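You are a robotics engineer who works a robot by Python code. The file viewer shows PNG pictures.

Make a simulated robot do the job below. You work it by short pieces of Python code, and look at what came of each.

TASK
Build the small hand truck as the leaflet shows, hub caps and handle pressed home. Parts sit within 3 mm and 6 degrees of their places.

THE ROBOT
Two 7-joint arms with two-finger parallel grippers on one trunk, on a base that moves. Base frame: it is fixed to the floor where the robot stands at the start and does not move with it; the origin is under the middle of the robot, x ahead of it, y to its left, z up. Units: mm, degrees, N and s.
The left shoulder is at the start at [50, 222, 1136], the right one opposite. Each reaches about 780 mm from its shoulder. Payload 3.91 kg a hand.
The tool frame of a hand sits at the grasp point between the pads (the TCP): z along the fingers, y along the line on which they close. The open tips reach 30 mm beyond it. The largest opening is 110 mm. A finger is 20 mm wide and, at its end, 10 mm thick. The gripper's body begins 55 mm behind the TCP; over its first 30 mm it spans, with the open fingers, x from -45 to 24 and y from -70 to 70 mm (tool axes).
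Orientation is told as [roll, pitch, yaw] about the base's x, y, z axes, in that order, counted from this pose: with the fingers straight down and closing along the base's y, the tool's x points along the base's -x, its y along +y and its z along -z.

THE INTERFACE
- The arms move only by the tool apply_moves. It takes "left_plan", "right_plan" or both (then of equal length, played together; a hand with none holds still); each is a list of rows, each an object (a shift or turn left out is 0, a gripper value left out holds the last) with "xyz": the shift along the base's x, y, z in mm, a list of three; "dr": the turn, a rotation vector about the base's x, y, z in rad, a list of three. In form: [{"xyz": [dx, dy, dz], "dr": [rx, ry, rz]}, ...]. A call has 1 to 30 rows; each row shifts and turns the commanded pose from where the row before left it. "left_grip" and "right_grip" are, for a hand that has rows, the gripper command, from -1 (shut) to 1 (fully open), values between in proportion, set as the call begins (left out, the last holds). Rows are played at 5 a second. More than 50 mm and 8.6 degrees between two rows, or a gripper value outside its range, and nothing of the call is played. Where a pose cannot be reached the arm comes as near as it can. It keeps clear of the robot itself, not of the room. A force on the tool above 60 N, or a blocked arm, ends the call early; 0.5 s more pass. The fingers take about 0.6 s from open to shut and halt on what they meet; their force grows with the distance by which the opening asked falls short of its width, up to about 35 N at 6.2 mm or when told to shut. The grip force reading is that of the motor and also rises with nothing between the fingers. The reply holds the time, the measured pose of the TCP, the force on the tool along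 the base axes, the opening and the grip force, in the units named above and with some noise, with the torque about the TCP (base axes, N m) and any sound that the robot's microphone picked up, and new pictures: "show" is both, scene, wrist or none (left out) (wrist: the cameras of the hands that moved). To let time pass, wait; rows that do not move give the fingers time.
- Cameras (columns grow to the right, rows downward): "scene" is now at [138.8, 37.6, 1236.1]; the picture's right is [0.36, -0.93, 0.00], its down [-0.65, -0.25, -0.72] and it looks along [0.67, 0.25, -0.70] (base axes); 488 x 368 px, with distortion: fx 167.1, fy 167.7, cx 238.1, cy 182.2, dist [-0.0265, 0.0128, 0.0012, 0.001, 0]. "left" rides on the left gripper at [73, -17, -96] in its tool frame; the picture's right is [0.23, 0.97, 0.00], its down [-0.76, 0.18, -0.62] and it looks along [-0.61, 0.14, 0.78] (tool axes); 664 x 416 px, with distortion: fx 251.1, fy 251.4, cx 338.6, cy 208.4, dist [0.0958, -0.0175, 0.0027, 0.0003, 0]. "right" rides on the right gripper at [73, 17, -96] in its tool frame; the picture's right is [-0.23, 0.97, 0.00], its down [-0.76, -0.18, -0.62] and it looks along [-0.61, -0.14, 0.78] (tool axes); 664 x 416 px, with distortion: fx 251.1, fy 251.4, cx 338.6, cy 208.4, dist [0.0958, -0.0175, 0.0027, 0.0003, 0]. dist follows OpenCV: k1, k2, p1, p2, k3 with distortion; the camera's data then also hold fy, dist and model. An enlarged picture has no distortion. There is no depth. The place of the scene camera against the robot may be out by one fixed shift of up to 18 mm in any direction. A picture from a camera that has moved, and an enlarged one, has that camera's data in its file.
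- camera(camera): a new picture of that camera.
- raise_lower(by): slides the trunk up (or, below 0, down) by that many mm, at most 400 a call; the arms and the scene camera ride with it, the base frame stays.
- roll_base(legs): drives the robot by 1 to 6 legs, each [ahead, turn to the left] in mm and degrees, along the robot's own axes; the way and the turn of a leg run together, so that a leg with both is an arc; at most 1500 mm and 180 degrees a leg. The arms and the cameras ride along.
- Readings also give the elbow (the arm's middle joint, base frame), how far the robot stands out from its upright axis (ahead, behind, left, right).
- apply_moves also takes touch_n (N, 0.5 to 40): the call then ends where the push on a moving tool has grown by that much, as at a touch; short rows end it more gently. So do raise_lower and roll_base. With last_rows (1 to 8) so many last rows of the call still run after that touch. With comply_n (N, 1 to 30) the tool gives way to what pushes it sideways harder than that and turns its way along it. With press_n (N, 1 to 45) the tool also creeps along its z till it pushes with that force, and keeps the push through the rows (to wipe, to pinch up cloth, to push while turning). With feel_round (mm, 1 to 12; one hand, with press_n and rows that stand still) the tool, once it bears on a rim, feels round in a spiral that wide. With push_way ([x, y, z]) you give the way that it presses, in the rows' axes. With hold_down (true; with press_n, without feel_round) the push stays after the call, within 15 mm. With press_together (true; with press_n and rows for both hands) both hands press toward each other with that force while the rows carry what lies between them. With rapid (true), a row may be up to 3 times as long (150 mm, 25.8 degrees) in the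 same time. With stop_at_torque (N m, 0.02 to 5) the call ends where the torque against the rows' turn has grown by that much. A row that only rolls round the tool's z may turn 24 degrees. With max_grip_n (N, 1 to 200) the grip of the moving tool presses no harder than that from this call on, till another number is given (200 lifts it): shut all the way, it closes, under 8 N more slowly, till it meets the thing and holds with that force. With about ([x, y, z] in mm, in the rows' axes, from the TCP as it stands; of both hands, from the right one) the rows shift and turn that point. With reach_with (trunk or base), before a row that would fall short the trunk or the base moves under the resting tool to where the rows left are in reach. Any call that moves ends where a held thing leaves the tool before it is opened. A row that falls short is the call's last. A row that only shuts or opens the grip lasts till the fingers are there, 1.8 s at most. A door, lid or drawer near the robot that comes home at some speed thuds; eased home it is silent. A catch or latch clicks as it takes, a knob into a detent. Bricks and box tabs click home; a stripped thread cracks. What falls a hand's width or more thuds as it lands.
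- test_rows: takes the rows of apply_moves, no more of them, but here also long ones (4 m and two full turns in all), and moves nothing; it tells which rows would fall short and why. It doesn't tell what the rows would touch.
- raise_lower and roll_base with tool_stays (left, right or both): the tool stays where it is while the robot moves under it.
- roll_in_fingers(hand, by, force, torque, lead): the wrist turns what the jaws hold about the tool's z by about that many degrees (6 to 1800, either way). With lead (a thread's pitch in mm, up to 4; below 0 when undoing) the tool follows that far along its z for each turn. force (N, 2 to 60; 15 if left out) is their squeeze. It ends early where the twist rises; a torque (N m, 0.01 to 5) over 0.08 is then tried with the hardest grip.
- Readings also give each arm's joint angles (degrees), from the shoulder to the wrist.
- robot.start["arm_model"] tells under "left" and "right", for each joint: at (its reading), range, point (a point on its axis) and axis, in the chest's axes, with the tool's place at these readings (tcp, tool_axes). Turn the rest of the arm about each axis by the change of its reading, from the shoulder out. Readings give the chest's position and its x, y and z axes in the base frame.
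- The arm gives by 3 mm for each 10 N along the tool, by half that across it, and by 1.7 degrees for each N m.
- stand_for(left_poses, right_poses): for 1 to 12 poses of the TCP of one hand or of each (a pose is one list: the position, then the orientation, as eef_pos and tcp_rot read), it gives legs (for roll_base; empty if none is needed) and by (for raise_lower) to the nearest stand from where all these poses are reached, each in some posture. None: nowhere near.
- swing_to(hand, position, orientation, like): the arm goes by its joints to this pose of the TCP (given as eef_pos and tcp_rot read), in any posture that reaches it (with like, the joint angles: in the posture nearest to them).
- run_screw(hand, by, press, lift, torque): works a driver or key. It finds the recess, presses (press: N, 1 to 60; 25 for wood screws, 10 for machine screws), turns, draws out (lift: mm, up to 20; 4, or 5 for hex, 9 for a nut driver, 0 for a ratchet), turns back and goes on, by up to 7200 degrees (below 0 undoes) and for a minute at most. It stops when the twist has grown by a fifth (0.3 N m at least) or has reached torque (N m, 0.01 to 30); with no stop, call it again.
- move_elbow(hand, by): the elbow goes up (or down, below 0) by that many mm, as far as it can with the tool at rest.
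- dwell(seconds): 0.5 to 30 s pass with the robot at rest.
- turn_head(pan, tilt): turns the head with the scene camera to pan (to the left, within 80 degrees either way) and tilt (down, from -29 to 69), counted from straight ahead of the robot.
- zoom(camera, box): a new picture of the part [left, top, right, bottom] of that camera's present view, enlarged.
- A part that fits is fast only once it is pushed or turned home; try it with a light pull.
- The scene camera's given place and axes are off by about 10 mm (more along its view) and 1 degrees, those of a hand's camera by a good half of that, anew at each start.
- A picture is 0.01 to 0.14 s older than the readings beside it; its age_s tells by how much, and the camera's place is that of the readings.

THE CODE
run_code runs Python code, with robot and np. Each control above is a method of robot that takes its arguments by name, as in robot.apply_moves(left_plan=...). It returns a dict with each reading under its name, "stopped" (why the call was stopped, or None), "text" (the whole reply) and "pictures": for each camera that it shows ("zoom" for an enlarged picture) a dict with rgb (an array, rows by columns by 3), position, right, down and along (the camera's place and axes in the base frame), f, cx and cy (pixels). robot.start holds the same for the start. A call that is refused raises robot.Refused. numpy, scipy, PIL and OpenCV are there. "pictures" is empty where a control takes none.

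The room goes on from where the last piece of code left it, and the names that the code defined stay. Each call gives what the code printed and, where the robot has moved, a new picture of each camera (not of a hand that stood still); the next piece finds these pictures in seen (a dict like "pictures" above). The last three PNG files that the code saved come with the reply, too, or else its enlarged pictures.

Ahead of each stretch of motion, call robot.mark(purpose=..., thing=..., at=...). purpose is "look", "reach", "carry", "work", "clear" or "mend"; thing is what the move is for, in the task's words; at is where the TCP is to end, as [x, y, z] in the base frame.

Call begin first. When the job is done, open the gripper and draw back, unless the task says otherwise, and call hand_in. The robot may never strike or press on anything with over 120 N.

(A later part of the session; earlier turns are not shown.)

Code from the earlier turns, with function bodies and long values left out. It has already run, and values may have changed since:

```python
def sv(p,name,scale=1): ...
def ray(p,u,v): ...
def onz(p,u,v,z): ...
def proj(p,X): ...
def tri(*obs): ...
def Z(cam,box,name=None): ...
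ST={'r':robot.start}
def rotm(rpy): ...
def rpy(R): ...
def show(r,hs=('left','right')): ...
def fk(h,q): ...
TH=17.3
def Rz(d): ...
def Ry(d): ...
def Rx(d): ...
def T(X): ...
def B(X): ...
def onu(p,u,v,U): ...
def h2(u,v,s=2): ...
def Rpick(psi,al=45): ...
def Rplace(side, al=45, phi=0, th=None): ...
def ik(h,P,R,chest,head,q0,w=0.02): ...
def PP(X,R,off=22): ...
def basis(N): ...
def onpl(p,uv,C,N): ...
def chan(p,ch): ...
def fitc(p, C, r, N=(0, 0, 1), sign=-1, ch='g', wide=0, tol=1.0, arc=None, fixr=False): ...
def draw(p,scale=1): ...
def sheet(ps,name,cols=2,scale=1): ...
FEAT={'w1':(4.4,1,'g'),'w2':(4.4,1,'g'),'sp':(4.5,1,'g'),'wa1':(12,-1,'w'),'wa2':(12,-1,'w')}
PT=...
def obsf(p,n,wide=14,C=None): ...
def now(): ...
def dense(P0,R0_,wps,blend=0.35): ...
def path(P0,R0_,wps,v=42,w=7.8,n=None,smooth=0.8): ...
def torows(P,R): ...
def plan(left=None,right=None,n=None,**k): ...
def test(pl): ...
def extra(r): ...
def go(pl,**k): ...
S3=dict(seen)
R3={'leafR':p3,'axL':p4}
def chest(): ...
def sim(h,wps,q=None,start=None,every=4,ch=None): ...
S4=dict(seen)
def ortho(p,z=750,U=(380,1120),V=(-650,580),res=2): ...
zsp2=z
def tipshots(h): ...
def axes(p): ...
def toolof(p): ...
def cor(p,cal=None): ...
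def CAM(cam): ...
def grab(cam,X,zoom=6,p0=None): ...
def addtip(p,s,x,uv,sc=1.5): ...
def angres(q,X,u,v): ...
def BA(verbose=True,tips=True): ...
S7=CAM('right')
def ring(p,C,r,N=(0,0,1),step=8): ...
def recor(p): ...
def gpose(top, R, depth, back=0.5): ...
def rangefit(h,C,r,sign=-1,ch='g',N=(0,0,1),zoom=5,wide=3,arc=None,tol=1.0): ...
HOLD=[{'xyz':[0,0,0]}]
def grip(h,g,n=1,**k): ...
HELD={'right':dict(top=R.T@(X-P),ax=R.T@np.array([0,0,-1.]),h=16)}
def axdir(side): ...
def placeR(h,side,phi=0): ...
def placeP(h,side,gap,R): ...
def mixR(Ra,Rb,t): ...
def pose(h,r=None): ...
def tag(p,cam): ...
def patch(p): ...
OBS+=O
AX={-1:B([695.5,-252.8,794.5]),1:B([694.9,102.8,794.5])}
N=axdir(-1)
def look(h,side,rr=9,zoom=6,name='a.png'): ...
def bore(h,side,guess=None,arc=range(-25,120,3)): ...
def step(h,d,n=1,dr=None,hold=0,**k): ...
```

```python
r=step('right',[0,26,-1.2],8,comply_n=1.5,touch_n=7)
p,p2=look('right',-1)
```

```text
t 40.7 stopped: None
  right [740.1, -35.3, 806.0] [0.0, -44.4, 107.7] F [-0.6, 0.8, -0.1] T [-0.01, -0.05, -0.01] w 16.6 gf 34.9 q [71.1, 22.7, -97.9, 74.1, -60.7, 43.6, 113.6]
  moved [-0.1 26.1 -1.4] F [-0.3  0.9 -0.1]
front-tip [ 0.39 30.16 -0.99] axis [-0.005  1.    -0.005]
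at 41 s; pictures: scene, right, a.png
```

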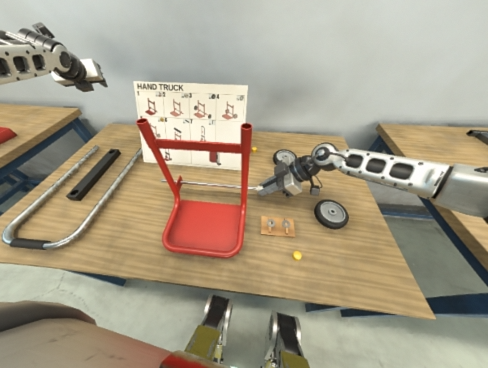

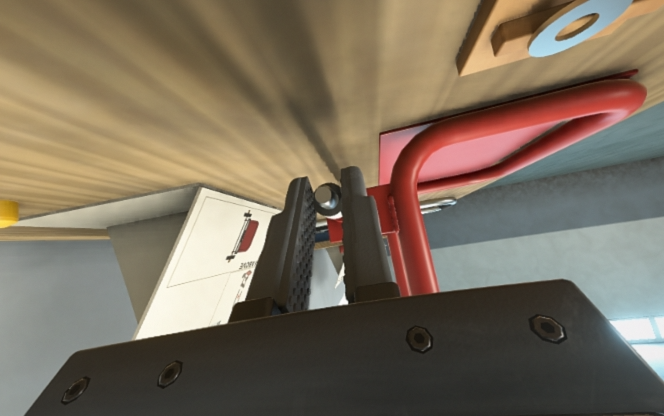

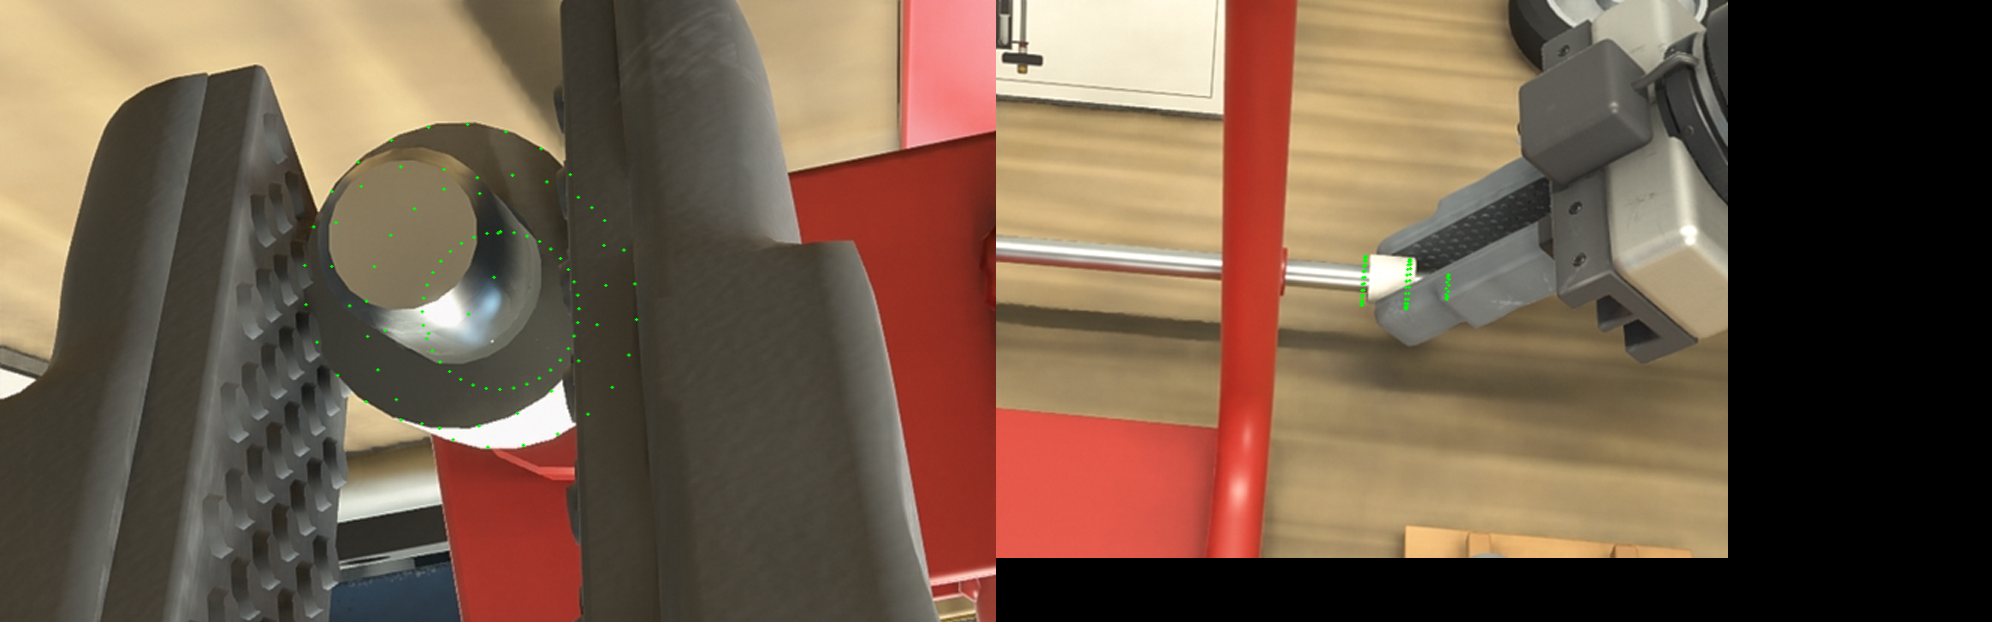

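```python
r=step('right',[0,30,0],8,comply_n=1.5,touch_n=5)
p,p2=look('right',-1)
```

```text
t 42.7 stopped: None
  right [730.9, -6.4, 806.4] [0.0, -44.3, 107.7] F [-1.0, -0.4, -0.6] T [-0.02, -0.04, 0.03] w 16.6 gf 34.9 q [71.6, 18.4, -98.9, 72.4, -61.7, 42.0, 116.6]
  moved [-0.2 30.3  0.4] F [-1.1 -0.1 -0.6]
front-tip [ 0.2  60.46 -0.64] axis [-0.005  1.    -0.007]
at 43 s; pictures: scene, right, a.png
```

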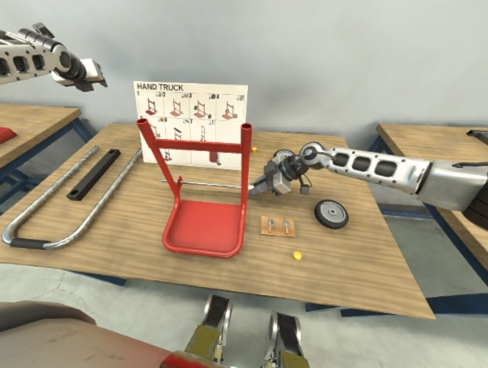

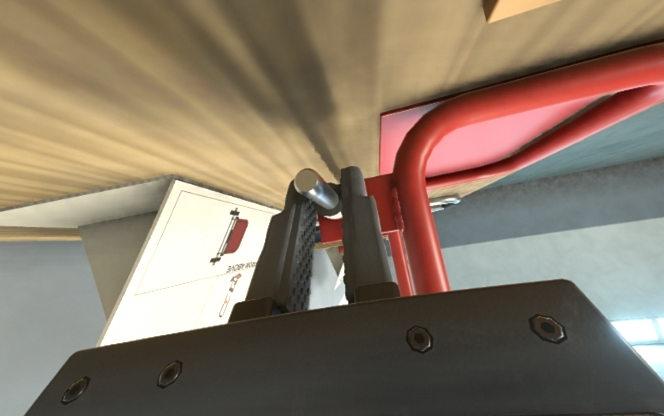

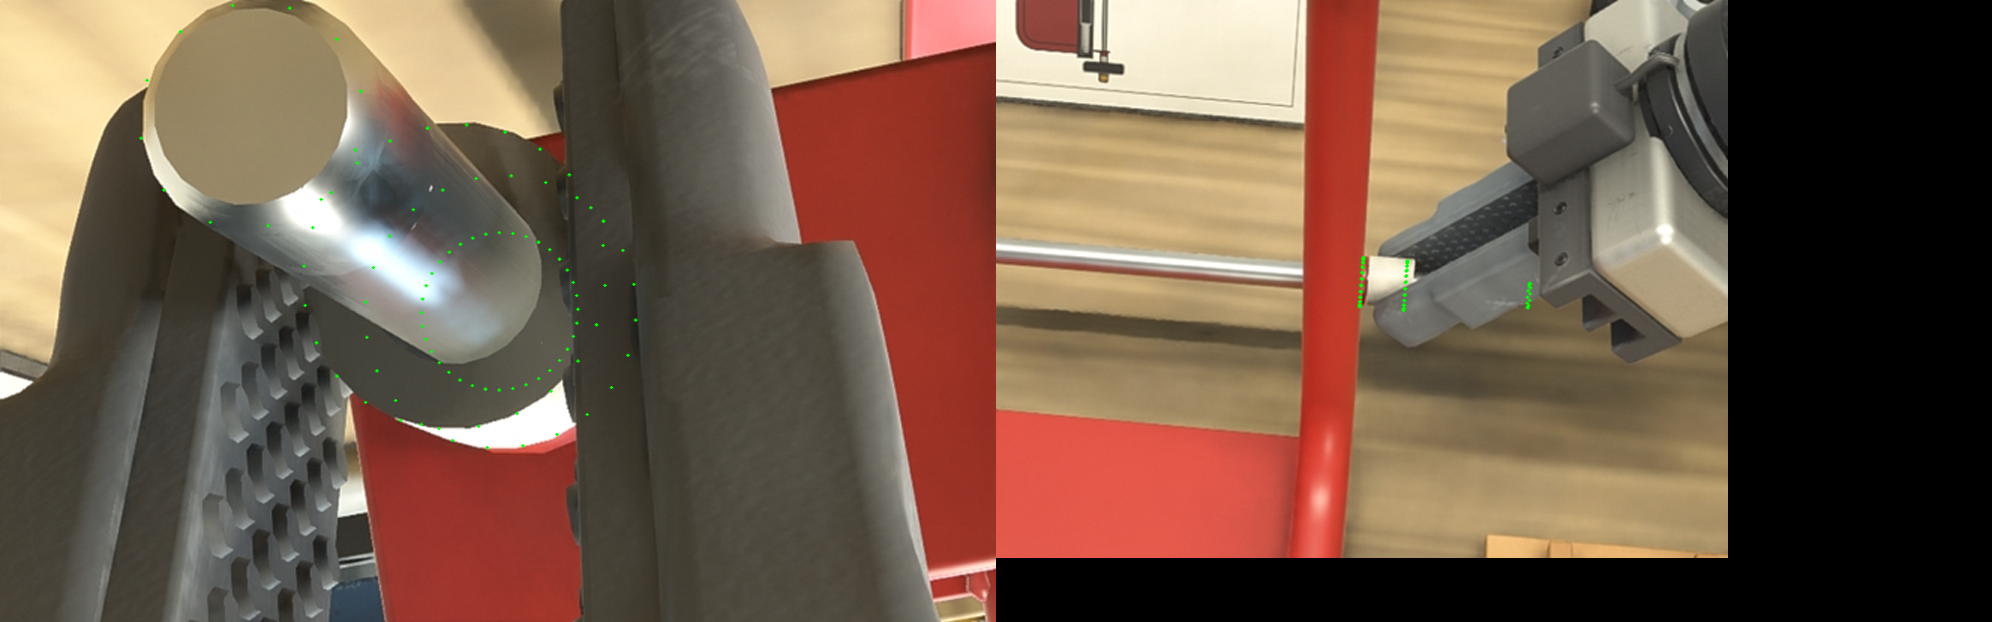

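```python
P,R=pose('right'); PLR=(P,R)
q=grab('right',AX[-1],5); Ca,ra,uv,qq=fitc(q,AX[-1],4.0,N=N,sign=-1,ch='y',wide=2,tol=.5); print(T(Ca),ra,qq); oax=(q,'axR',*uv)
Pe=B([540,-470,1000])
robot.mark(purpose='clear',thing='spacer',at=list(Pe.round()))
r=grip('right',-0.35)
w=[(P+B([0,-60,50]),R,25),(B([660,-380,920]),mixR(R,Rpick(15,45),.15)),(Pe,mixR(R,Rpick(15,45),.5))]
pl=plan(right=w); test(pl); r=go(pl)
p2=grab('scene',AX[-1]+N*40,6); sheet([q,p2],'a.png',2,1.5)
z=cor(patch(zsp2)); z['ov']=[]; C,r_,uv,qq=fitc(z,onz(z,*h2(548,315,1.5),755),9,wide=3,fixr=True); print('spacer2',T(C),qq); PT['sp2']=C; sheet([z],'b.png')
print('wheel',T(onz(cor(S7),230,187,60)))
```

```text
[ 695.821 -252.8    792.753] 4.117845476159252 (0.07, 51)
t 43.3 stopped: None
  right [730.9, -6.2, 806.7] [0.0, -44.3, 107.7] F [-1.0, -0.2, -0.1] T [0.0, 0.02, 0.04] w 35.4 gf 0.1 q [71.6, 18.4, -98.9, 72.4, -61.7, 42.0, 116.6]
rows {'right_plan': 13}
every row is in reach
t 46.4 stopped: None
  right [653.7, -290.0, 998.8] [-22.6, 0.3, 159.6] F [-0.3, 0.1, 0.1] T [-0.02, 0.0, 0.0] w 35.4 gf 0.0 q [101.9, 77.0, -93.0, 135.4, -82.3, 71.5, 90.0]
spacer2 [1063.677  208.696  755.   ] (0.049, 34)
wheel [143.507   8.35   60.   ]
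at 46 s; pictures: scene, right, a.png, b.png
```

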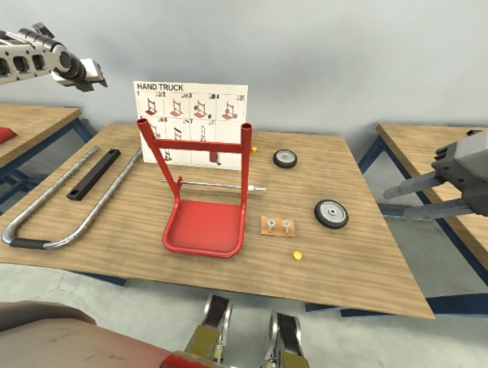

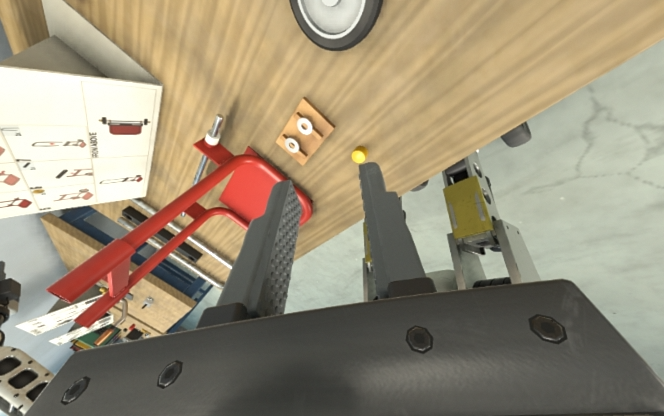

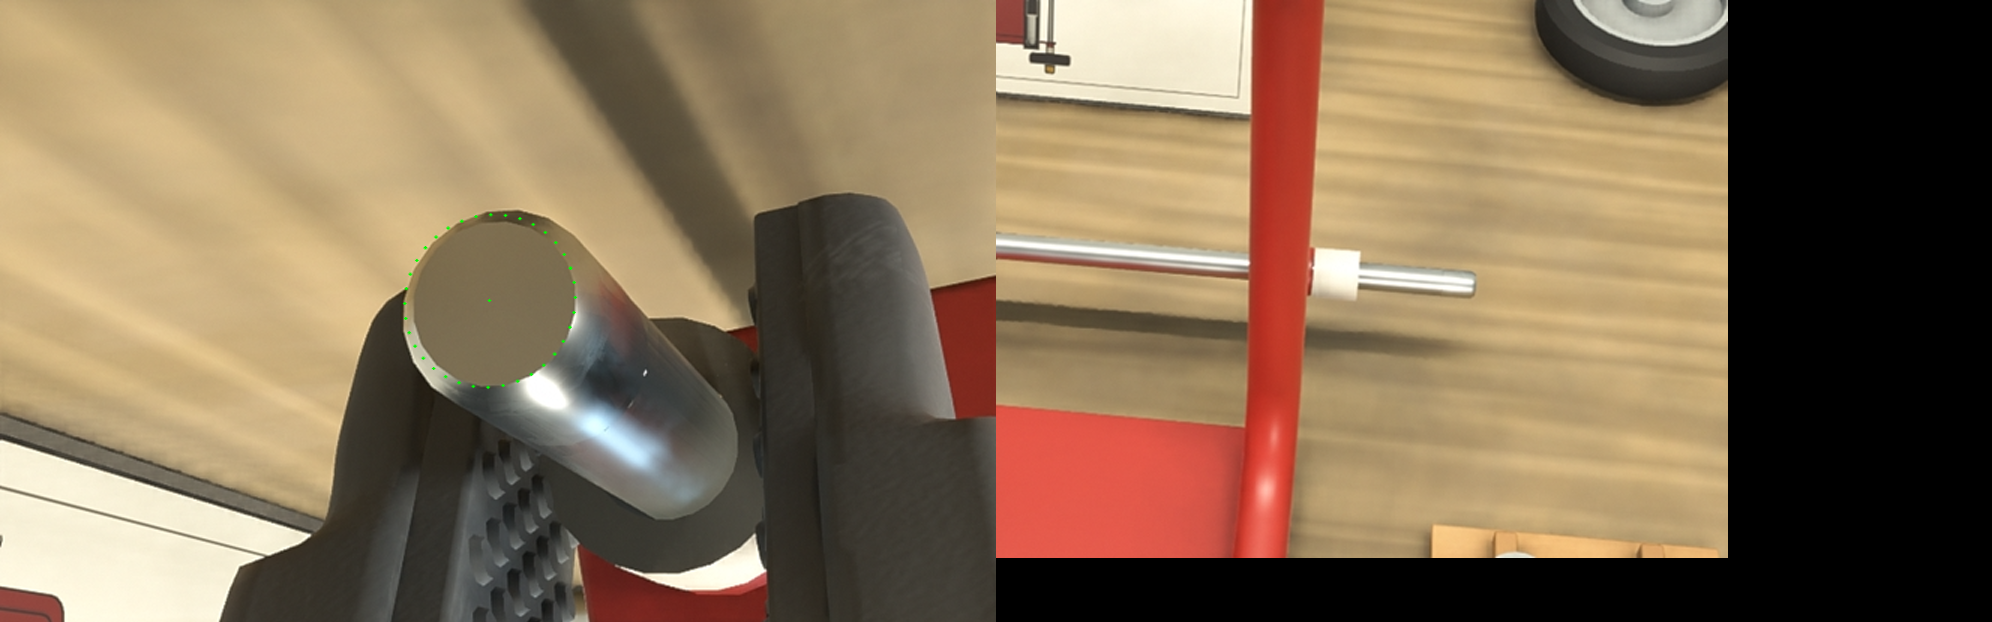

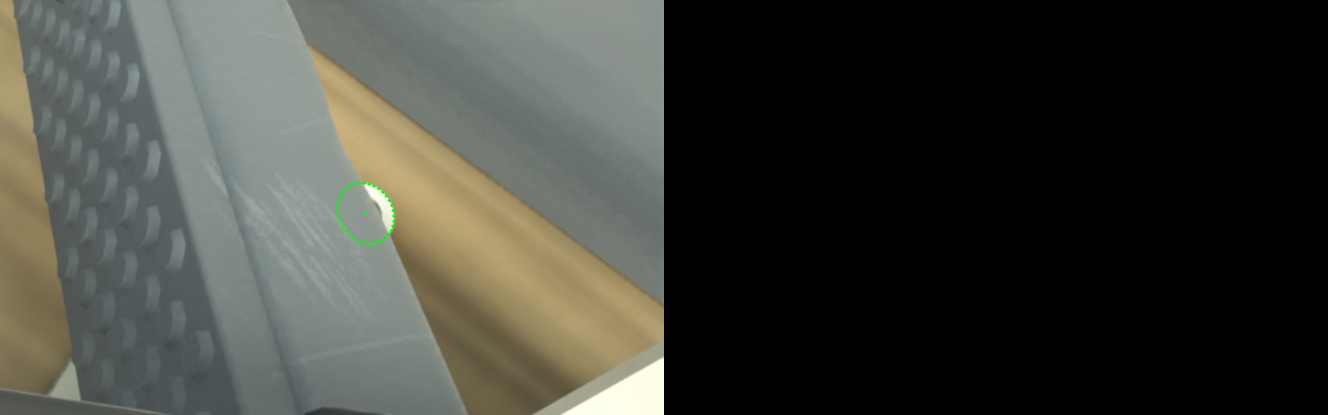

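```python
p0=CAM('right'); s0=CAM('scene'); ps=[]; O=[]
for n in ('wa1','wa2','cap1'):
    p=grab('right',PT[n],p0=p0); O.append(obsf(p,n,4))
OBS+=O
sR=tri((p0,58,291),(s0,246,126)); sL=tri((p0,79,324),(s0,143,121)); print(T(sR[0]),sR[1],T(sL[0]),sL[1])
print('edge',T(onz(p0,663,41,739)),T(onz(p0,320,244,739)),T(onz(s0,435,319,739)),T(onz(s0,0,263,739)))
print('leaf top',T(tri((s0,247,87),(cor(patch(dict(S3['right'],cam='right'))),176,39))[0]),T(tri((s0,134,81),(cor(patch(dict(S4['left'],cam='left'))),594,139))[0]))
print('wheel',T(onz(p0,516,135,60)))
for X in (sR[0],sL[0]):
    p=grab('scene',X,p0=s0); C,r_,uv,qq=fitc(p,X,8.5,sign=1,ch='R',wide=4); print(T(C),r_,qq, fitc(p,C,10.5,sign=-1,ch='r',tol=.8)[1]); ps.append(p)
    p=grab('right',X,p0=p0); ring(p,C,10.5); ps.append(p)
sheet(ps,'a.png',2)
```

```text
right wa1 [ 595.263 -271.756  758.451] 12.5 [334.011 211.218] (0.047, 90)
right wa2 [ 596.835 -316.941  758.417] 12.49 [336.176 209.449] (0.046, 90)
right cap1 [ 509.463 -341.172  754.437] 10.53 [336.31  214.323] (0.042, 90)
[ 654.4   -183.475 1041.525] [0.7, 0.7] [ 649.783   30.965 1045.009] [0.3, 0.3]
edge [ 411.341 -607.276  739.   ] [412.368 -81.359 739.   ] [ 412.882 -635.081  739.   ] [409.481 459.962 739.   ]
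leaf top [ 971.57  -161.913 1000.913] [ 979.628  254.023 1002.747]
wheel [  74.521 -377.883   60.   ]
[ 656.013 -184.387 1041.525] 9.808050925975406 (0.046, 90) 11.921019246908996
[ 650.141   34.084 1045.009] 9.595185509437218 (0.061, 90) 11.707990342538702
at 46 s; pictures: a.png
```

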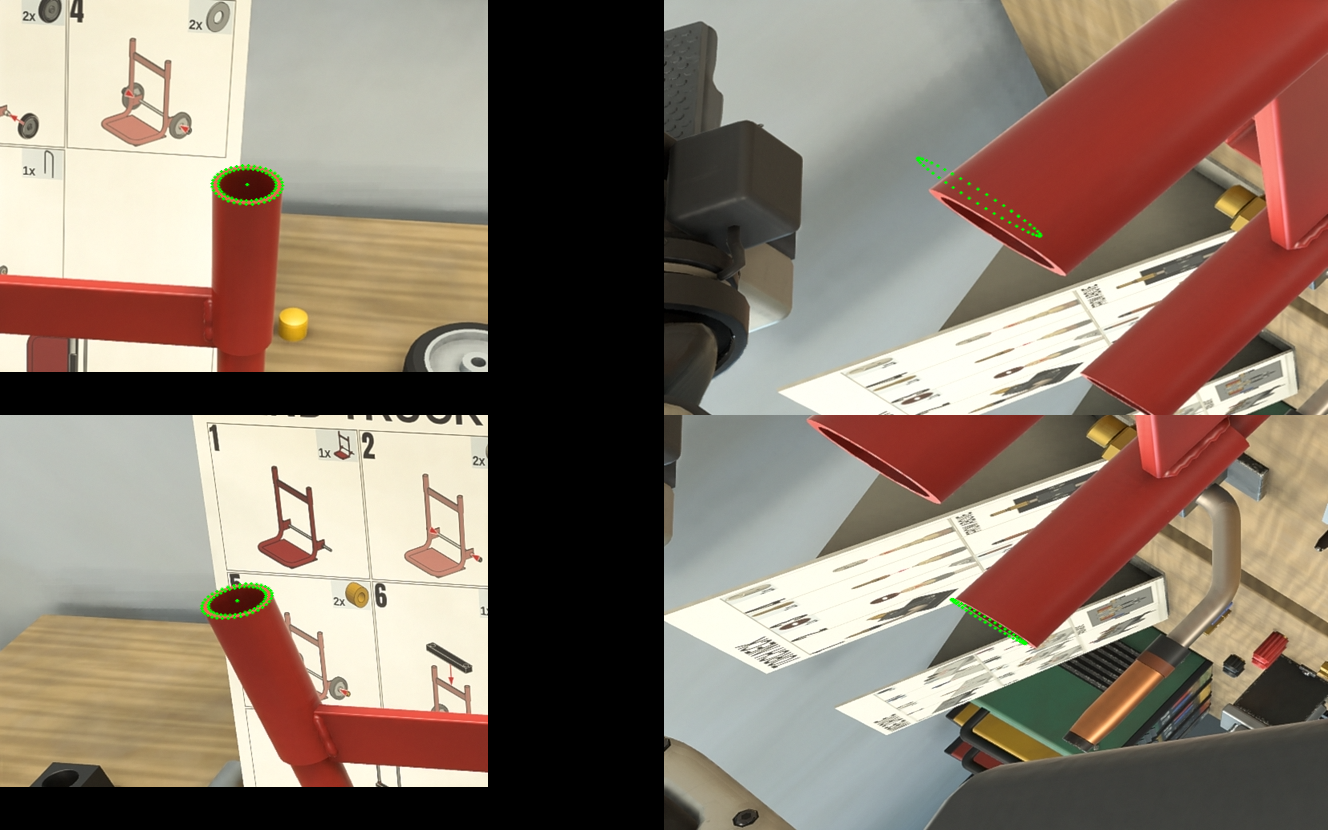

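```python
def boxpts(x,y,z,s=10):
    g=[np.linspace(a,b,int((b-a)/s)+2) for a,b in (x,y,z)]; G=np.stack(np.meshgrid(*g),-1).reshape(-1,3)
    m=np.zeros(len(G),bool)
    for k,(a,b) in enumerate((x,y,z)): m|=(G[:,k]==a)|(G[:,k]==b)
    return G[m]
def grippts(h,w=40):
    s=-1 if h=='left' else 1
    th=np.radians(np.arange(0,360,20)); cyl=np.array([[42*np.cos(t),42*np.sin(t),z] for t in th for z in range(-160,-105,10)])
    return {'fing':np.vstack([boxpts((-10,10),(w/2,w/2+10),(15,30)),boxpts((-10,10),(w/2,w/2+15),(-55,15)),boxpts((-10,10),(-w/2-10,-w/2),(15,30)),boxpts((-10,10),(-w/2-15,-w/2),(-55,15))]),
     'body':np.vstack([boxpts((-24,24),(-70,70),(-110,-55)),boxpts((-47,-24),(-25,25),(-100,-55)),cyl]),'cam':boxpts((55,100),(s*17-25,s*17+25),(-130,-80))}
def dseg(X,a,b):
    a=np.array(a,float);b=np.array(b,float); t=np.clip((X-a)@(b-a)/((b-a)@(b-a)),0,1); return np.linalg.norm(X-a-t[:,None]*(b-a),axis=1)
def dleaf(X):
    Y=X.copy(); Y[:,1]=0; d=dseg(Y,[822,0,739],[976,0,1002]); dv=np.maximum(0,np.maximum(X[:,1]-255,-165-X[:,1])); return np.hypot(d,dv)-2
OBST={'leaf':dleaf,'table':lambda X:np.hypot(np.maximum(X[:,2]-739,-50),np.maximum(0,412-X[:,0]))*np.where((X[:,2]<739)&(X[:,0]>412),-1,1),
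 'frame':lambda X:np.min([dseg(X,[648,v,750],[648,v,1040])-12 for v in (-182,32)]+[dseg(X,[648,-182,990],[648,32,990])-12]+[dseg(X,[495,v,750],[648,v,750])-10 for v in (-182,32)]+[dseg(X,[495,-182,750],[495,32,750])-10],0)}
def clear(h,P,R,pts=None,w=40):
    out={}
    G={k:(T(P+g@R.T),0) for k,g in grippts(h,w).items()}
    if pts is not None:
        t=np.linspace(0,1,15)[:,None]
        G['wrist']=(T(pts[5:6]),50); G['fore']=(T(pts[3]*(1-t)+pts[5]*t),38); G['elbow']=(T(pts[3:4]),55); G['upper']=(T(pts[1]*(1-t)+pts[3]*t),48)
    for k,(X,rad) in G.items():
        for o,f in OBST.items(): out[k+'/'+o]=float(f(X).min()-rad)
    return out
def sim(h,wps,q=None,start=None,every=5,ch=None,w=40,lim=45):
    P,R=path(*(start or pose(h)),wps); q=np.array(ST['r'][h+'_joint angles'] if q is None else q); best={}
    for i in range(1,len(P)):
        q,e,pts=ik(h,P[i],R[i],*(ch or chest()),q)
        for k,d in clear(h,P[i],R[i],pts,w).items():
            if d<best.get(k,(1e9,))[0]: best[k]=(round(d),i)
        if i%every==0 or i==len(P)-1 or e>2: print(i,q.round(),'e%.0f'%e,'elbow',T(pts[3]).round(),'wrist',T(pts[5]).round(),'tcp',T(P[i]).round())
    print('  clear',{k:v for k,v in best.items() if v[0]<lim}); return q
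chS=(B([185,375,1000]),TH-90); chS2=(B([185,375,1134]),TH-90)
Rk2=Rpick(-48,55); Pg2=gpose(PT['sp2'],Rk2,13)
q,e,pts=ik('left',Pg2,Rk2,*chS,[90,100,-90,40,-45,30,-45]); print(q.round(),e,T(pts[3]))
Pt=B([820,200,1130])
q1=sim('left',[(Pg2+B([-25,70,90]),Rk2),(B([990,340,1000]),Rk2)],q,(Pg2,Rk2),ch=chS)
q2,e,pts=ik('left',Pt,Rk2,*chS2,q1); print('travel',q2.round(),e,T(pts[3]),T(pts[5]))
Pt=B([900,250,1130]);q2,e,pts=ik('left',Pt,Rk2,*chS2,q1); print('travel',q2.round(),e,T(pts[3]),T(pts[5]))
Rl2=Rplace(1,55)
print('place from side'); sim('left',[(B([850,340,900]),mixR(Rk2,Rl2,.5)),(B([695,150,812]),Rl2)],q1,(B([990,340,900]),Rk2),ch=chS)
```

```text
[ 110.  115. -121.   46.  -42.   30.  -56.] 0.010945021213590263 [683.421 427.189 952.695]
5 [ 79. 134. -90.  66. -45.  39. -44.] e0 elbow [ 634.  515. 1037.] wrist [ 909.  426. 1020.] tcp [1013.  310.  911.]
8 [ 70. 141. -78.  68. -43.  48. -40.] e0 elbow [ 608.  530. 1080.] wrist [ 886.  456. 1109.] tcp [ 990.  340. 1000.]
  clear {'fing/leaf': (43, 7), 'fing/table': (18, 1), 'body/leaf': (21, 2), 'body/table': (36, 1)}
travel [ 84. 147. -68. 120. -95.  52.  23.] 0.032092850282135335 [ 584.785  562.482 1166.336] [ 715.872  315.687 1238.963]
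travel [ 78. 147. -72. 101. -76.  44.  -3.] 0.0295475239981488 [ 585.226  557.352 1191.434] [ 795.848  365.661 1238.955]
place from side
5 [  40.  147. -101.   91.   13.   25.  -44.] e0 elbow [ 586.  482. 1180.] wrist [ 830.  433. 1034.] tcp [927. 340. 900.]
10 [  -2.  147. -108.  103.   63.   48.  -39.] e0 elbow [ 585.  323. 1239.] wrist [ 787.  419. 1057.] tcp [857. 339. 900.]
15 [-59. 147. -96. 117.  94.  87.  -9.] e0 elbow [ 586.  122. 1127.] wrist [ 747.  340. 1027.] tcp [780. 254. 860.]
16 [-66. 147. -93. 117.  97.  94.  -2.] e8 elbow [ 586.  107. 1098.] wrist [ 745.  333. 1014.] tcp [765. 235. 852.]
20 [ 48. 140. -86. 126. -53.  22. 140.] e0 elbow [ 615.  484. 1143.] wrist [701. 266. 974.] tcp [703. 160. 816.]
21 [ 47. 138. -85. 127. -52.  19. 144.] e0 elbow [ 621.  475. 1144.] wrist [695. 259. 968.] tcp [695. 150. 812.]
  clear {'fing/leaf': (42, 6), 'fing/table': (43, 21)}
at 46 s; pictures: none, as the robot has not moved
```

```python
chS=(B([181,372,1000]),TH-72); chS2=(B([181,372,1134]),TH-72)
q,e,pts=ik('left',Pg2,Rk2,*chS,[100,90,-100,40,-45,30,-45]); print(q.round(),e,T(pts[3]))
print({k:round(v) for k,v in clear('left',Pg2,Rk2,pts).items() if v<50})
q1=sim('left',[(Pg2+B([-10,40,35]),Rk2),(B([1000,350,880]),Rk2)],q,(Pg2,Rk2),ch=chS)
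Pt=B([900,320,1130]);q2,e,pts=ik('left',Pt,Rk2,*chS2,q1); print('travel',q2.round(),e,T(pts[3]),T(pts[5]))
print('place from side'); sim('left',[(B([800,350,890]),mixR(Rk2,Rl2,.45)),(B([695,150,812]),Rl2)],q1,(B([1000,350,880]),Rk2),ch=chS,every=3)
c,hd=chest(); Rr=Rz(hd-chS2[1]); Pn=c+Rr@(Pt-chS2[0]); Rn=Rr@Rk2; print(T(Pn),rpy(Rn),ST['r']['left_joint angles'])
print('direct rows'); sim('left',[(Pn,Rn)],every=1)
```

```text
[  74.   85. -107.   45.  -15.   21.  -62.] 0.03074222776412827 [700.988 445.075 982.55 ]
{'fing/table': 3, 'body/leaf': 46, 'body/table': 21, 'wrist/leaf': 39}
5 [ 69. 114. -87.  72. -41.  28. -43.] e0 elbow [ 645.  570. 1037.] wrist [902. 453. 978.] tcp [1006.  337.  869.]
6 [ 69. 117. -86.  73. -42.  30. -43.] e0 elbow [ 636.  580. 1043.] wrist [896. 466. 989.] tcp [1000.  350.  880.]
  clear {'fing/table': (15, 1), 'body/leaf': (29, 2), 'body/table': (33, 1)}
travel [ 47. 139. -65. 101. -42.  25. -22.] 0.013438551538420584 [ 562.172  598.943 1284.912] [ 795.809  435.647 1238.949]
place from side
3 [ 49. 127. -80.  91. -39.  20. -16.] e0 elbow [ 608.  585. 1110.] wrist [ 842.  452. 1006.] tcp [944. 350. 883.]
6 [ 34. 139. -76. 107. -29.  15.   5.] e0 elbow [ 574.  565. 1178.] wrist [ 785.  439. 1026.] tcp [878. 350. 886.]
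9 [ 33. 147. -74. 119. -38.  19.  39.] e0 elbow [ 539.  567. 1204.] wrist [ 735.  431. 1043.] tcp [812. 349. 889.]
12 [ 25. 145. -66. 123. -38.  19.  68.] e0 elbow [ 555.  537. 1216.] wrist [ 721.  385. 1035.] tcp [776. 305. 872.]
15 [ 14. 142. -57. 123. -25.  16.  85.] e0 elbow [ 583.  494. 1220.] wrist [ 715.  336. 1017.] tcp [747. 250. 851.]
18 [  4. 137. -47. 123. -14.  13. 101.] e0 elbow [ 611.  461. 1207.] wrist [706. 292. 993.] tcp [719. 195. 830.]
21 [ -4. 131. -38. 122.  -4.   9. 112.] e0 elbow [ 636.  438. 1186.] wrist [695. 259. 968.] tcp [695. 150. 812.]
  clear {'fing/table': (43, 21)}
[ 566.155  409.721 1130.5  ] [   0.    55.  -144.9] [100.4, 57.7, -115.7, 41.8, 81.6, -31.4, -149.0]
direct rows
1 [ 104.   63. -117.   50.   76.  -33. -145.] e0 elbow [ 474.  230. 1163.] wrist [ 754.  293. 1135.] tcp [ 893.  363. 1025.]
2 [ 110.   73. -116.   63.   69.  -37. -143.] e0 elbow [ 429.  257. 1162.] wrist [ 714.  301. 1147.] tcp [ 854.  369. 1038.]
3 [ 114.   82. -114.   73.   66.  -41. -146.] e0 elbow [ 388.  274. 1152.] wrist [ 675.  309. 1159.] tcp [ 816.  374. 1050.]
4 [ 118.   90. -111.   81.   65.  -46. -150.] e0 elbow [ 350.  284. 1137.] wrist [ 635.  317. 1172.] tcp [ 778.  380. 1063.]
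5 [ 120.   97. -107.   88.   66.  -51. -156.] e0 elbow [ 316.  288. 1120.] wrist [ 595.  326. 1184.] tcp [ 739.  385. 1075.]
6 [ 122.  104. -102.   93.   68.  -56. -162.] e0 elbow [ 287.  287. 1103.] wrist [ 556.  334. 1196.] tcp [ 701.  391. 1087.]
7 [ 123.  110.  -97.   96.   70.  -61. -168.] e0 elbow [ 261.  283. 1088.] wrist [ 516.  342. 1209.] tcp [ 662.  396. 1100.]
8 [ 111.  115.  -85.   99.   77.  -61. -172.] e0 elbow [ 227.  278. 1097.] wrist [ 477.  350. 1221.] tcp [ 624.  402. 1112.]
9 [  84.  124.  -69.  102.   90.  -50. -172.] e8 elbow [ 176.  262. 1157.] wrist [ 441.  349. 1233.] tcp [ 585.  407. 1124.]
10 [  86.  127.  -69.  104.   90.  -52. -172.] e15 elbow [ 163.  256. 1154.] wrist [ 424.  346. 1239.] tcp [ 566.  410. 1130.]
  clear {}
at 46 s; pictures: none, as the robot has not moved
```

```python
qq,e,pts=ik('left',Pn,Rn,c,hd,[80,125,-80,101,-70,35,0]); print(qq.round(),e,T(pts[3]))
robot.mark(purpose='reach',thing='second spacer',at=list(Pg2.round()))
r=robot.swing_to(hand='left',position=[float(x) for x in Pn],orientation=[float(x) for x in rpy(Rn)],like=[float(x) for x in qq]); ST['r']=r; extra(r); show(r); print(T(r['left_elbow']),T(r['right_elbow']),r['stands out'])
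```

```text
[ 74. 130. -66. 101. -75.  44.  -3.] 0.0030717899172078536 [ 157.294  247.798 1190.888]
t 50.4 stopped: None
  left [418.5, 559.7, 1130.9] [-0.2, 54.8, -145.1] F [-0.5, -0.4, -0.1] T [0.02, 0.01, 0.0] w 40.6 gf 0.0 q [71.7, 130.5, -65.8, 100.6, -73.8, 42.8, -3.4]
  right [653.8, -290.0, 998.5] [-22.5, 0.1, 159.7] F [0.1, -0.3, 0.2] T [0.0, -0.01, 0.05] w 35.4 gf 0.1 q [101.1, 76.9, -92.0, 135.3, -82.1, 71.9, 90.0]
[ 154.13   247.356 1197.4  ] [ 302.074 -744.824 1149.6  ] [396.0, 293.0, 709.0, 569.0]
at 50 s; pictures: scene, left
```

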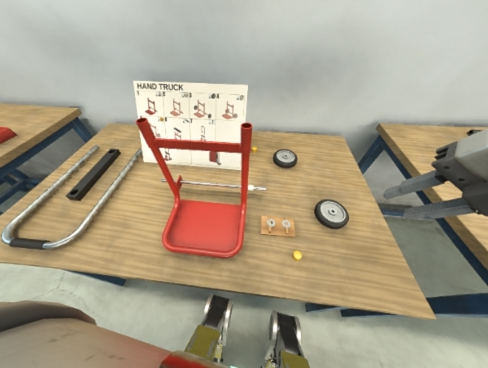

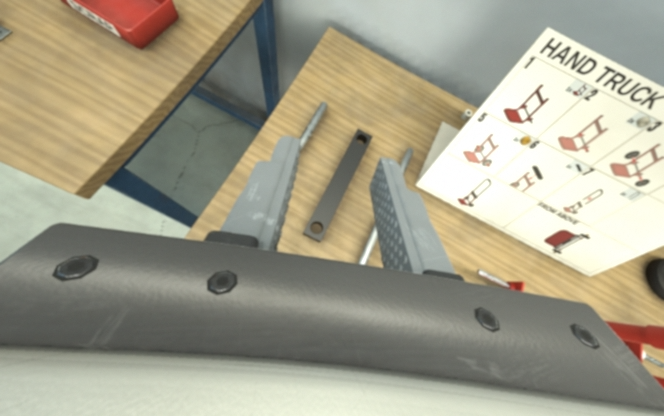

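```python
p0=CAM('left'); s0=CAM('scene')
FEAT.update(sp2=(5.2,1,'g'),b1=(10,1,'g'),b2=(10,1,'g'))
PT['b1']=onz(p0,317,228,759); PT['b2']=onz(p0,363,138,759)
PT['lTL']=B([976,254,1002]); PT['lBL']=B([822,254,739]); PT['lBR']=B([822,-163,739]); PT['axL']=AX[1].copy()
L={n:grab('left',PT[n],p0=p0) for n in ('sp2','b1','b2','lTL','lBL','axL')}
Sx={n:grab('scene',PT[n],p0=s0) for n in ('b1','b2','lTL','lBL','axL')}
sheet(list(L.values()),'a.png',3); sheet(list(Sx.values()),'b.png',3)
```

```text
at 50 s; pictures: a.png, b.png
```

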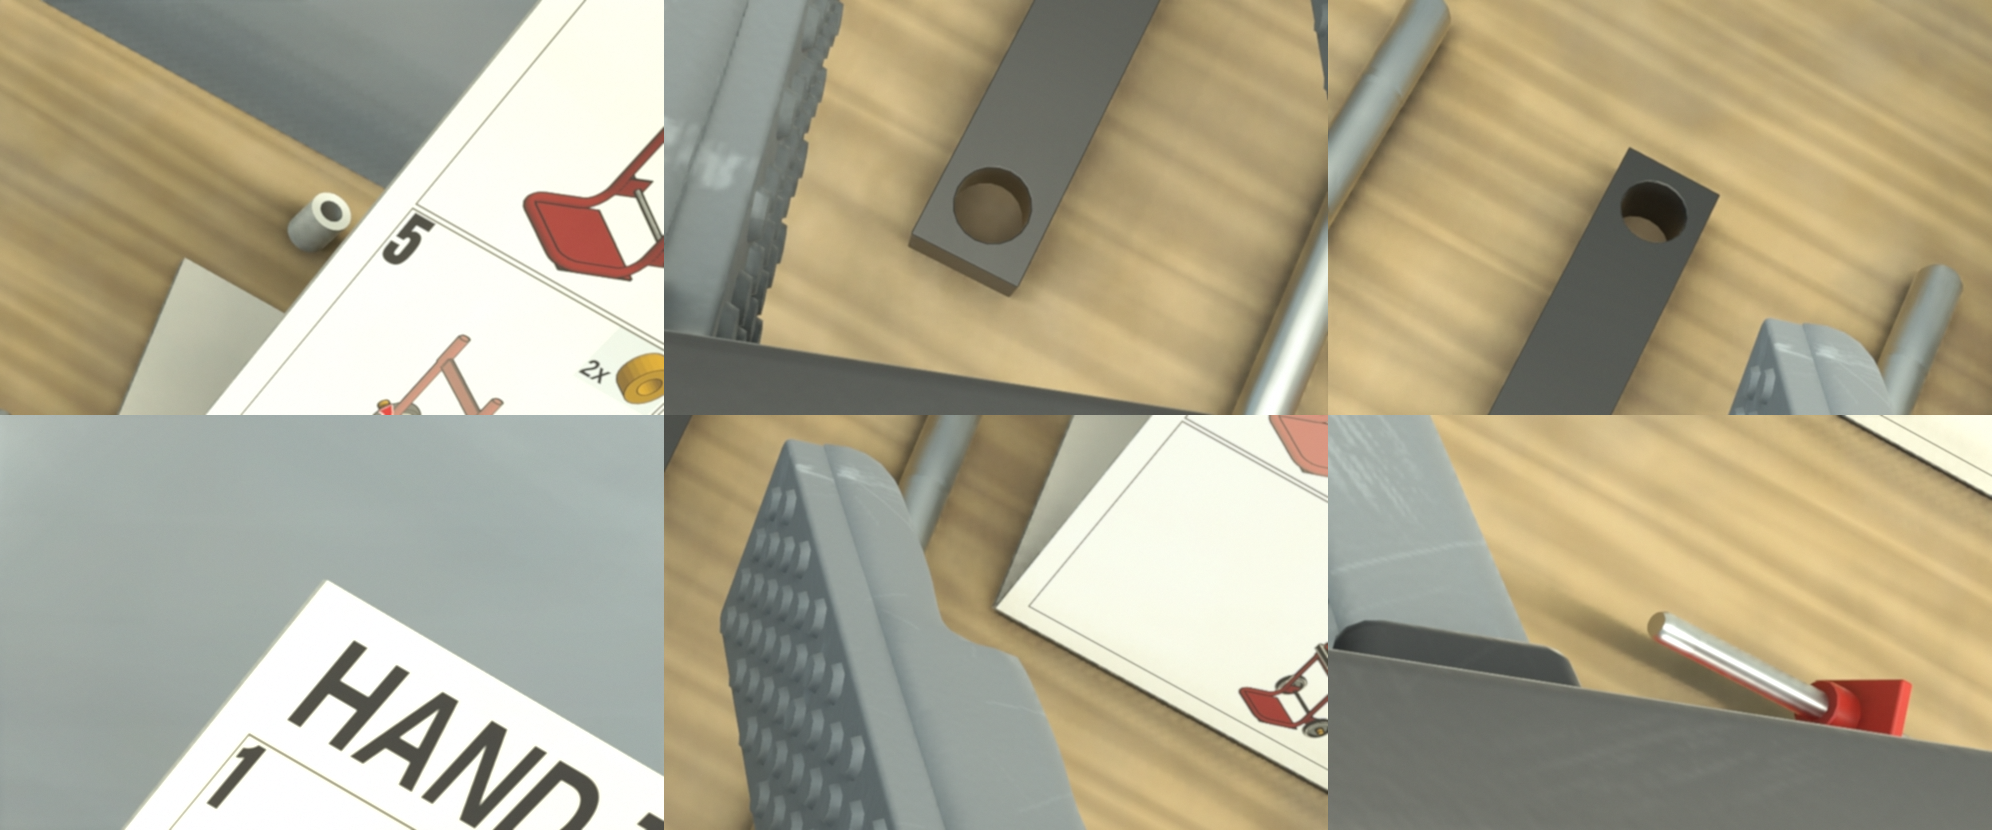

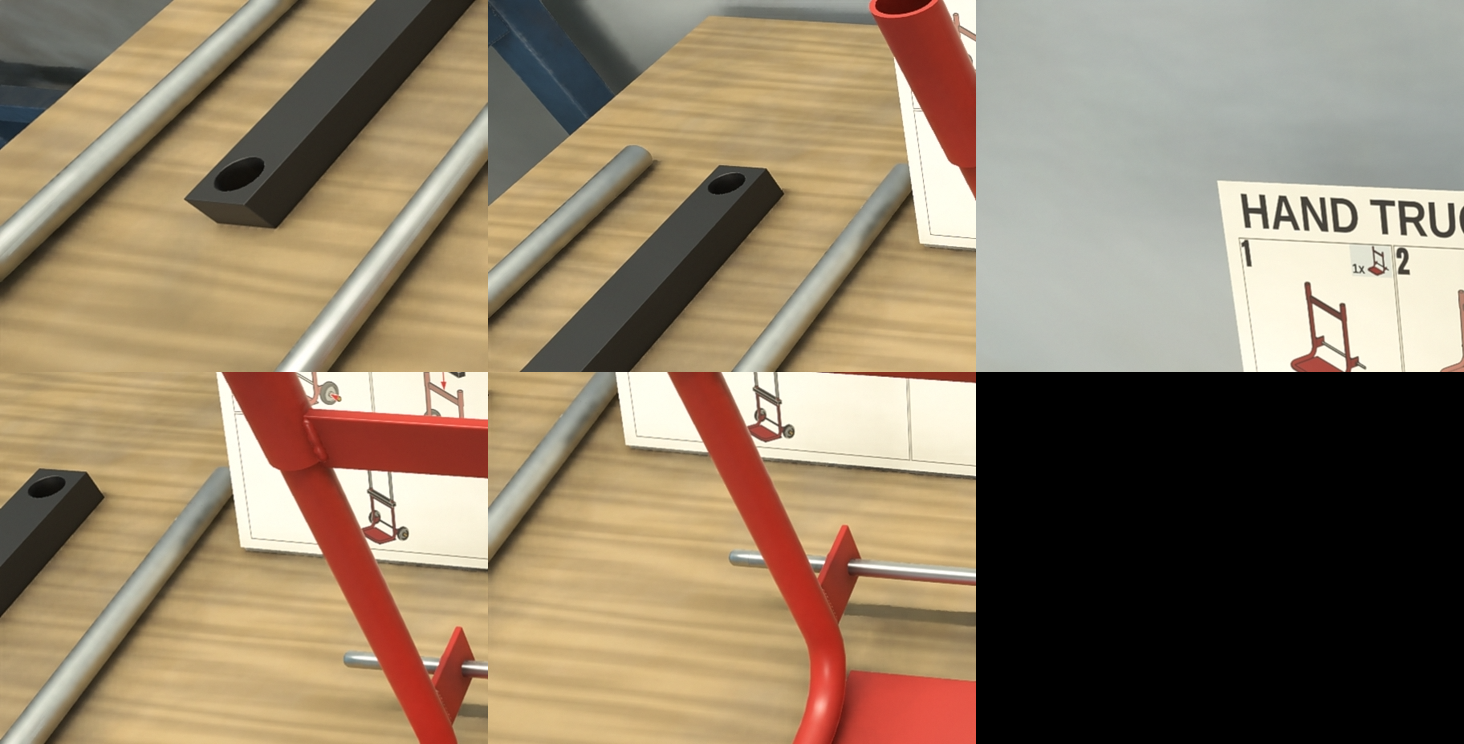

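```python
for n,uv in dict(sp2=(331,212),b1=(328,205),b2=(325,212),lTL=(328,165),lBL=(332,193),axL=(329.5,212)).items(): OBS.append((L[n],n,*uv))
for n,uv in dict(b1=(239,174),b2=(238,183.5),lTL=(241,180),lBL=(240,175.5),axL=(245,186)).items(): OBS.append((Sx[n],n,*uv))
OBS.append((R3['axL'],'axL',309,195)); OBS.append((z,'sp2',*proj(z,PT['sp2'])))
BA()
r=robot.roll_base(legs=[[-60,-83.8],[-490,0],[-60,18]]); ST['r']=r; extra(r); show(r); print(r['robot x, y, heading'],T(r['chest position']))
```

```text
res right 27.5 sp [-0.95 -0.37 -0.01]
  res right 28.4 sp [0.75 0.32 0.03]
cost 36.1 252 g [-0.269  0.713 -0.325]
left [ 0.15  4.29  9.22  0.22  0.24 -0.02]
right [ 4.32 -6.96  5.59  0.41  0.45  0.6 ]
scene [-6.05  0.5  -1.59  0.06 -0.74 -0.3  -6.73 10.43 -1.15]
axL [694.1 104.3 793.7]; b1 [632.5 411.4 764.8]; b2 [853.  412.5 764.5]; cap1 [ 510.8 -342.5  755.6]; cap2 [ 947.6 -208.4  765.7]; lBL [826.1 258.4 745.3]; lTL [ 977.1  255.9 1005.7]; sp [ 451.8 -464.9  754.7]; sp2 [1065.6  208.5  756.1]; w1 [ 651.  -462.5  768.4]; w2 [ 896.7 -333.9  768.2]; wa1 [ 596.3 -272.1  758.3]; wa2 [ 597.9 -317.3  758.3]; 
t 58.1 stopped: None
  left [773.0, 551.0, 1129.9] [-0.2, 54.9, 148.4] F [0.8, -0.4, 0.7] T [0.01, -0.03, -0.01] w 40.6 gf 0.0 q [71.7, 130.4, -65.9, 100.5, -73.6, 42.6, -3.7]
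  right [85.5, -4.7, 1000.3] [-22.6, 0.2, 93.6] F [0.0, -0.4, -0.5] T [0.02, 0.02, 0.03] w 35.4 gf 0.1 q [101.0, 76.9, -91.9, 135.1, -81.8, 71.9, 89.3]
[67.2, 399.7, -55.6] [ 182.644  356.724 1133.1  ]
at 58 s; pictures: scene, right, left
```

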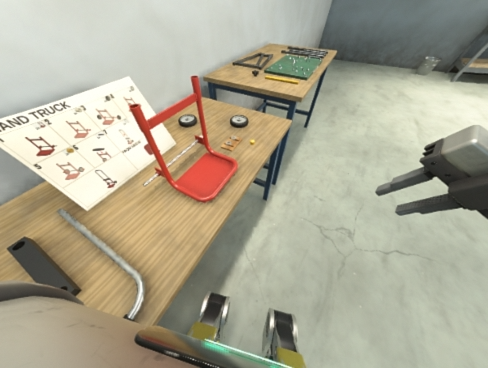

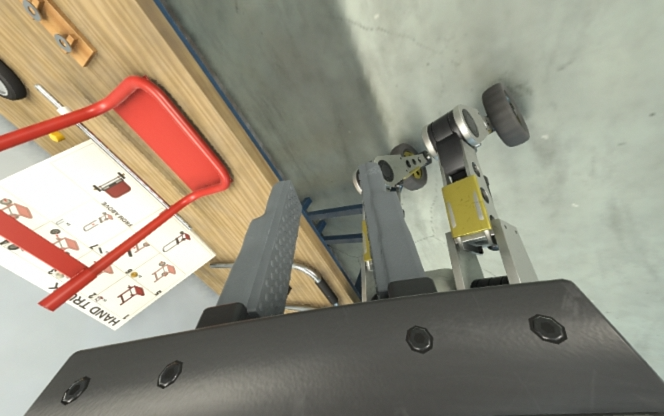

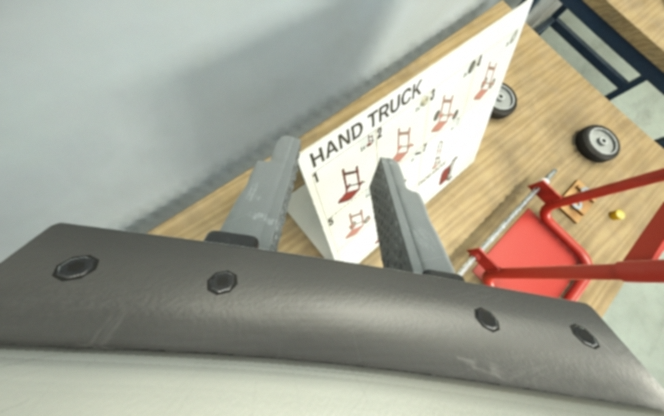

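```python
p0=CAM('left'); s0=CAM('scene'); O=[]; ps=[]
for n in ('w1','cap1'):
    p=grab('left',PT[n],p0=p0); O.append(obsf(p,n,6)); ps.append(p)
L={n:grab('left',PT[n],p0=p0) for n in ('lTL','lBL')}; Sx={n:grab('scene',PT[n],p0=s0) for n in ('axL','lBL')}
sheet(ps+list(L.values())+list(Sx.values()),'a.png',3)
Pg2=gpose(PT['sp2'],Rk2,13); print(T(Pg2))
Pa=B([995,365,1040]); w=[(B([960,365,1110]),Rk2),(Pa,Rk2)]
q=sim('left',w); pl=plan(left=w); test(pl)
c,hd=chest(); dz=np.array([0,0,-140.])
for f_ in (.25,.5,.75,1):
    _,e,pts=ik('left',Pa+dz*f_,Rk2,c+dz*f_,hd,q); print({k:round(v) for k,v in clear('left',Pa+dz*f_,Rk2,pts).items() if v<60})
sim('left',[(Pg2+B([-8,40,50]),Rk2),(Pg2+[0,0,20],Rk2),(Pg2,Rk2)],q,(Pa+dz,Rk2),ch=(c+dz,hd),every=2)
```

```text
left w1 [ 648.854 -465.315  768.423] 4.97 [345.933 211.127] (0.053, 90)
left cap1 [ 508.573 -344.17   755.58 ] 10.59 [400.588 206.845] (0.094, 90)
[1053.296  222.177  768.454]
5 [ 87. 123. -84.  76. -63.  44. -32.] e0 elbow [ 616.  589. 1143.] wrist [ 883.  481. 1164.] tcp [ 987.  365. 1055.]
6 [ 89. 121. -87.  74. -62.  43. -35.] e0 elbow [ 622.  584. 1137.] wrist [ 891.  481. 1149.] tcp [ 995.  365. 1040.]
  clear {}
rows {'left_plan': 6}
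every row is in reach
{}
{}
{}
{}
2 [ 91. 115. -93.  69. -61.  38. -35.] e0 elbow [645. 557. 991.] wrist [910. 442. 978.] tcp [1014.  326.  869.]
4 [  94.  104. -105.   60.  -54.   31.  -39.] e0 elbow [676. 509. 984.] wrist [934. 390. 937.] tcp [1039.  275.  828.]
6 [  92.   91. -118.   49.  -27.   24.  -54.] e0 elbow [698. 452. 984.] wrist [948. 341. 893.] tcp [1053.  225.  784.]
7 [  88.   89. -120.   47.  -14.   22.  -63.] e0 elbow [700. 440. 982.] wrist [949. 338. 877.] tcp [1053.  222.  768.]
  clear {'fing/table': (4, 7), 'body/leaf': (27, 5), 'body/table': (23, 7), 'wrist/leaf': (39, 6)}
at 58 s; pictures: scene, a.png
```

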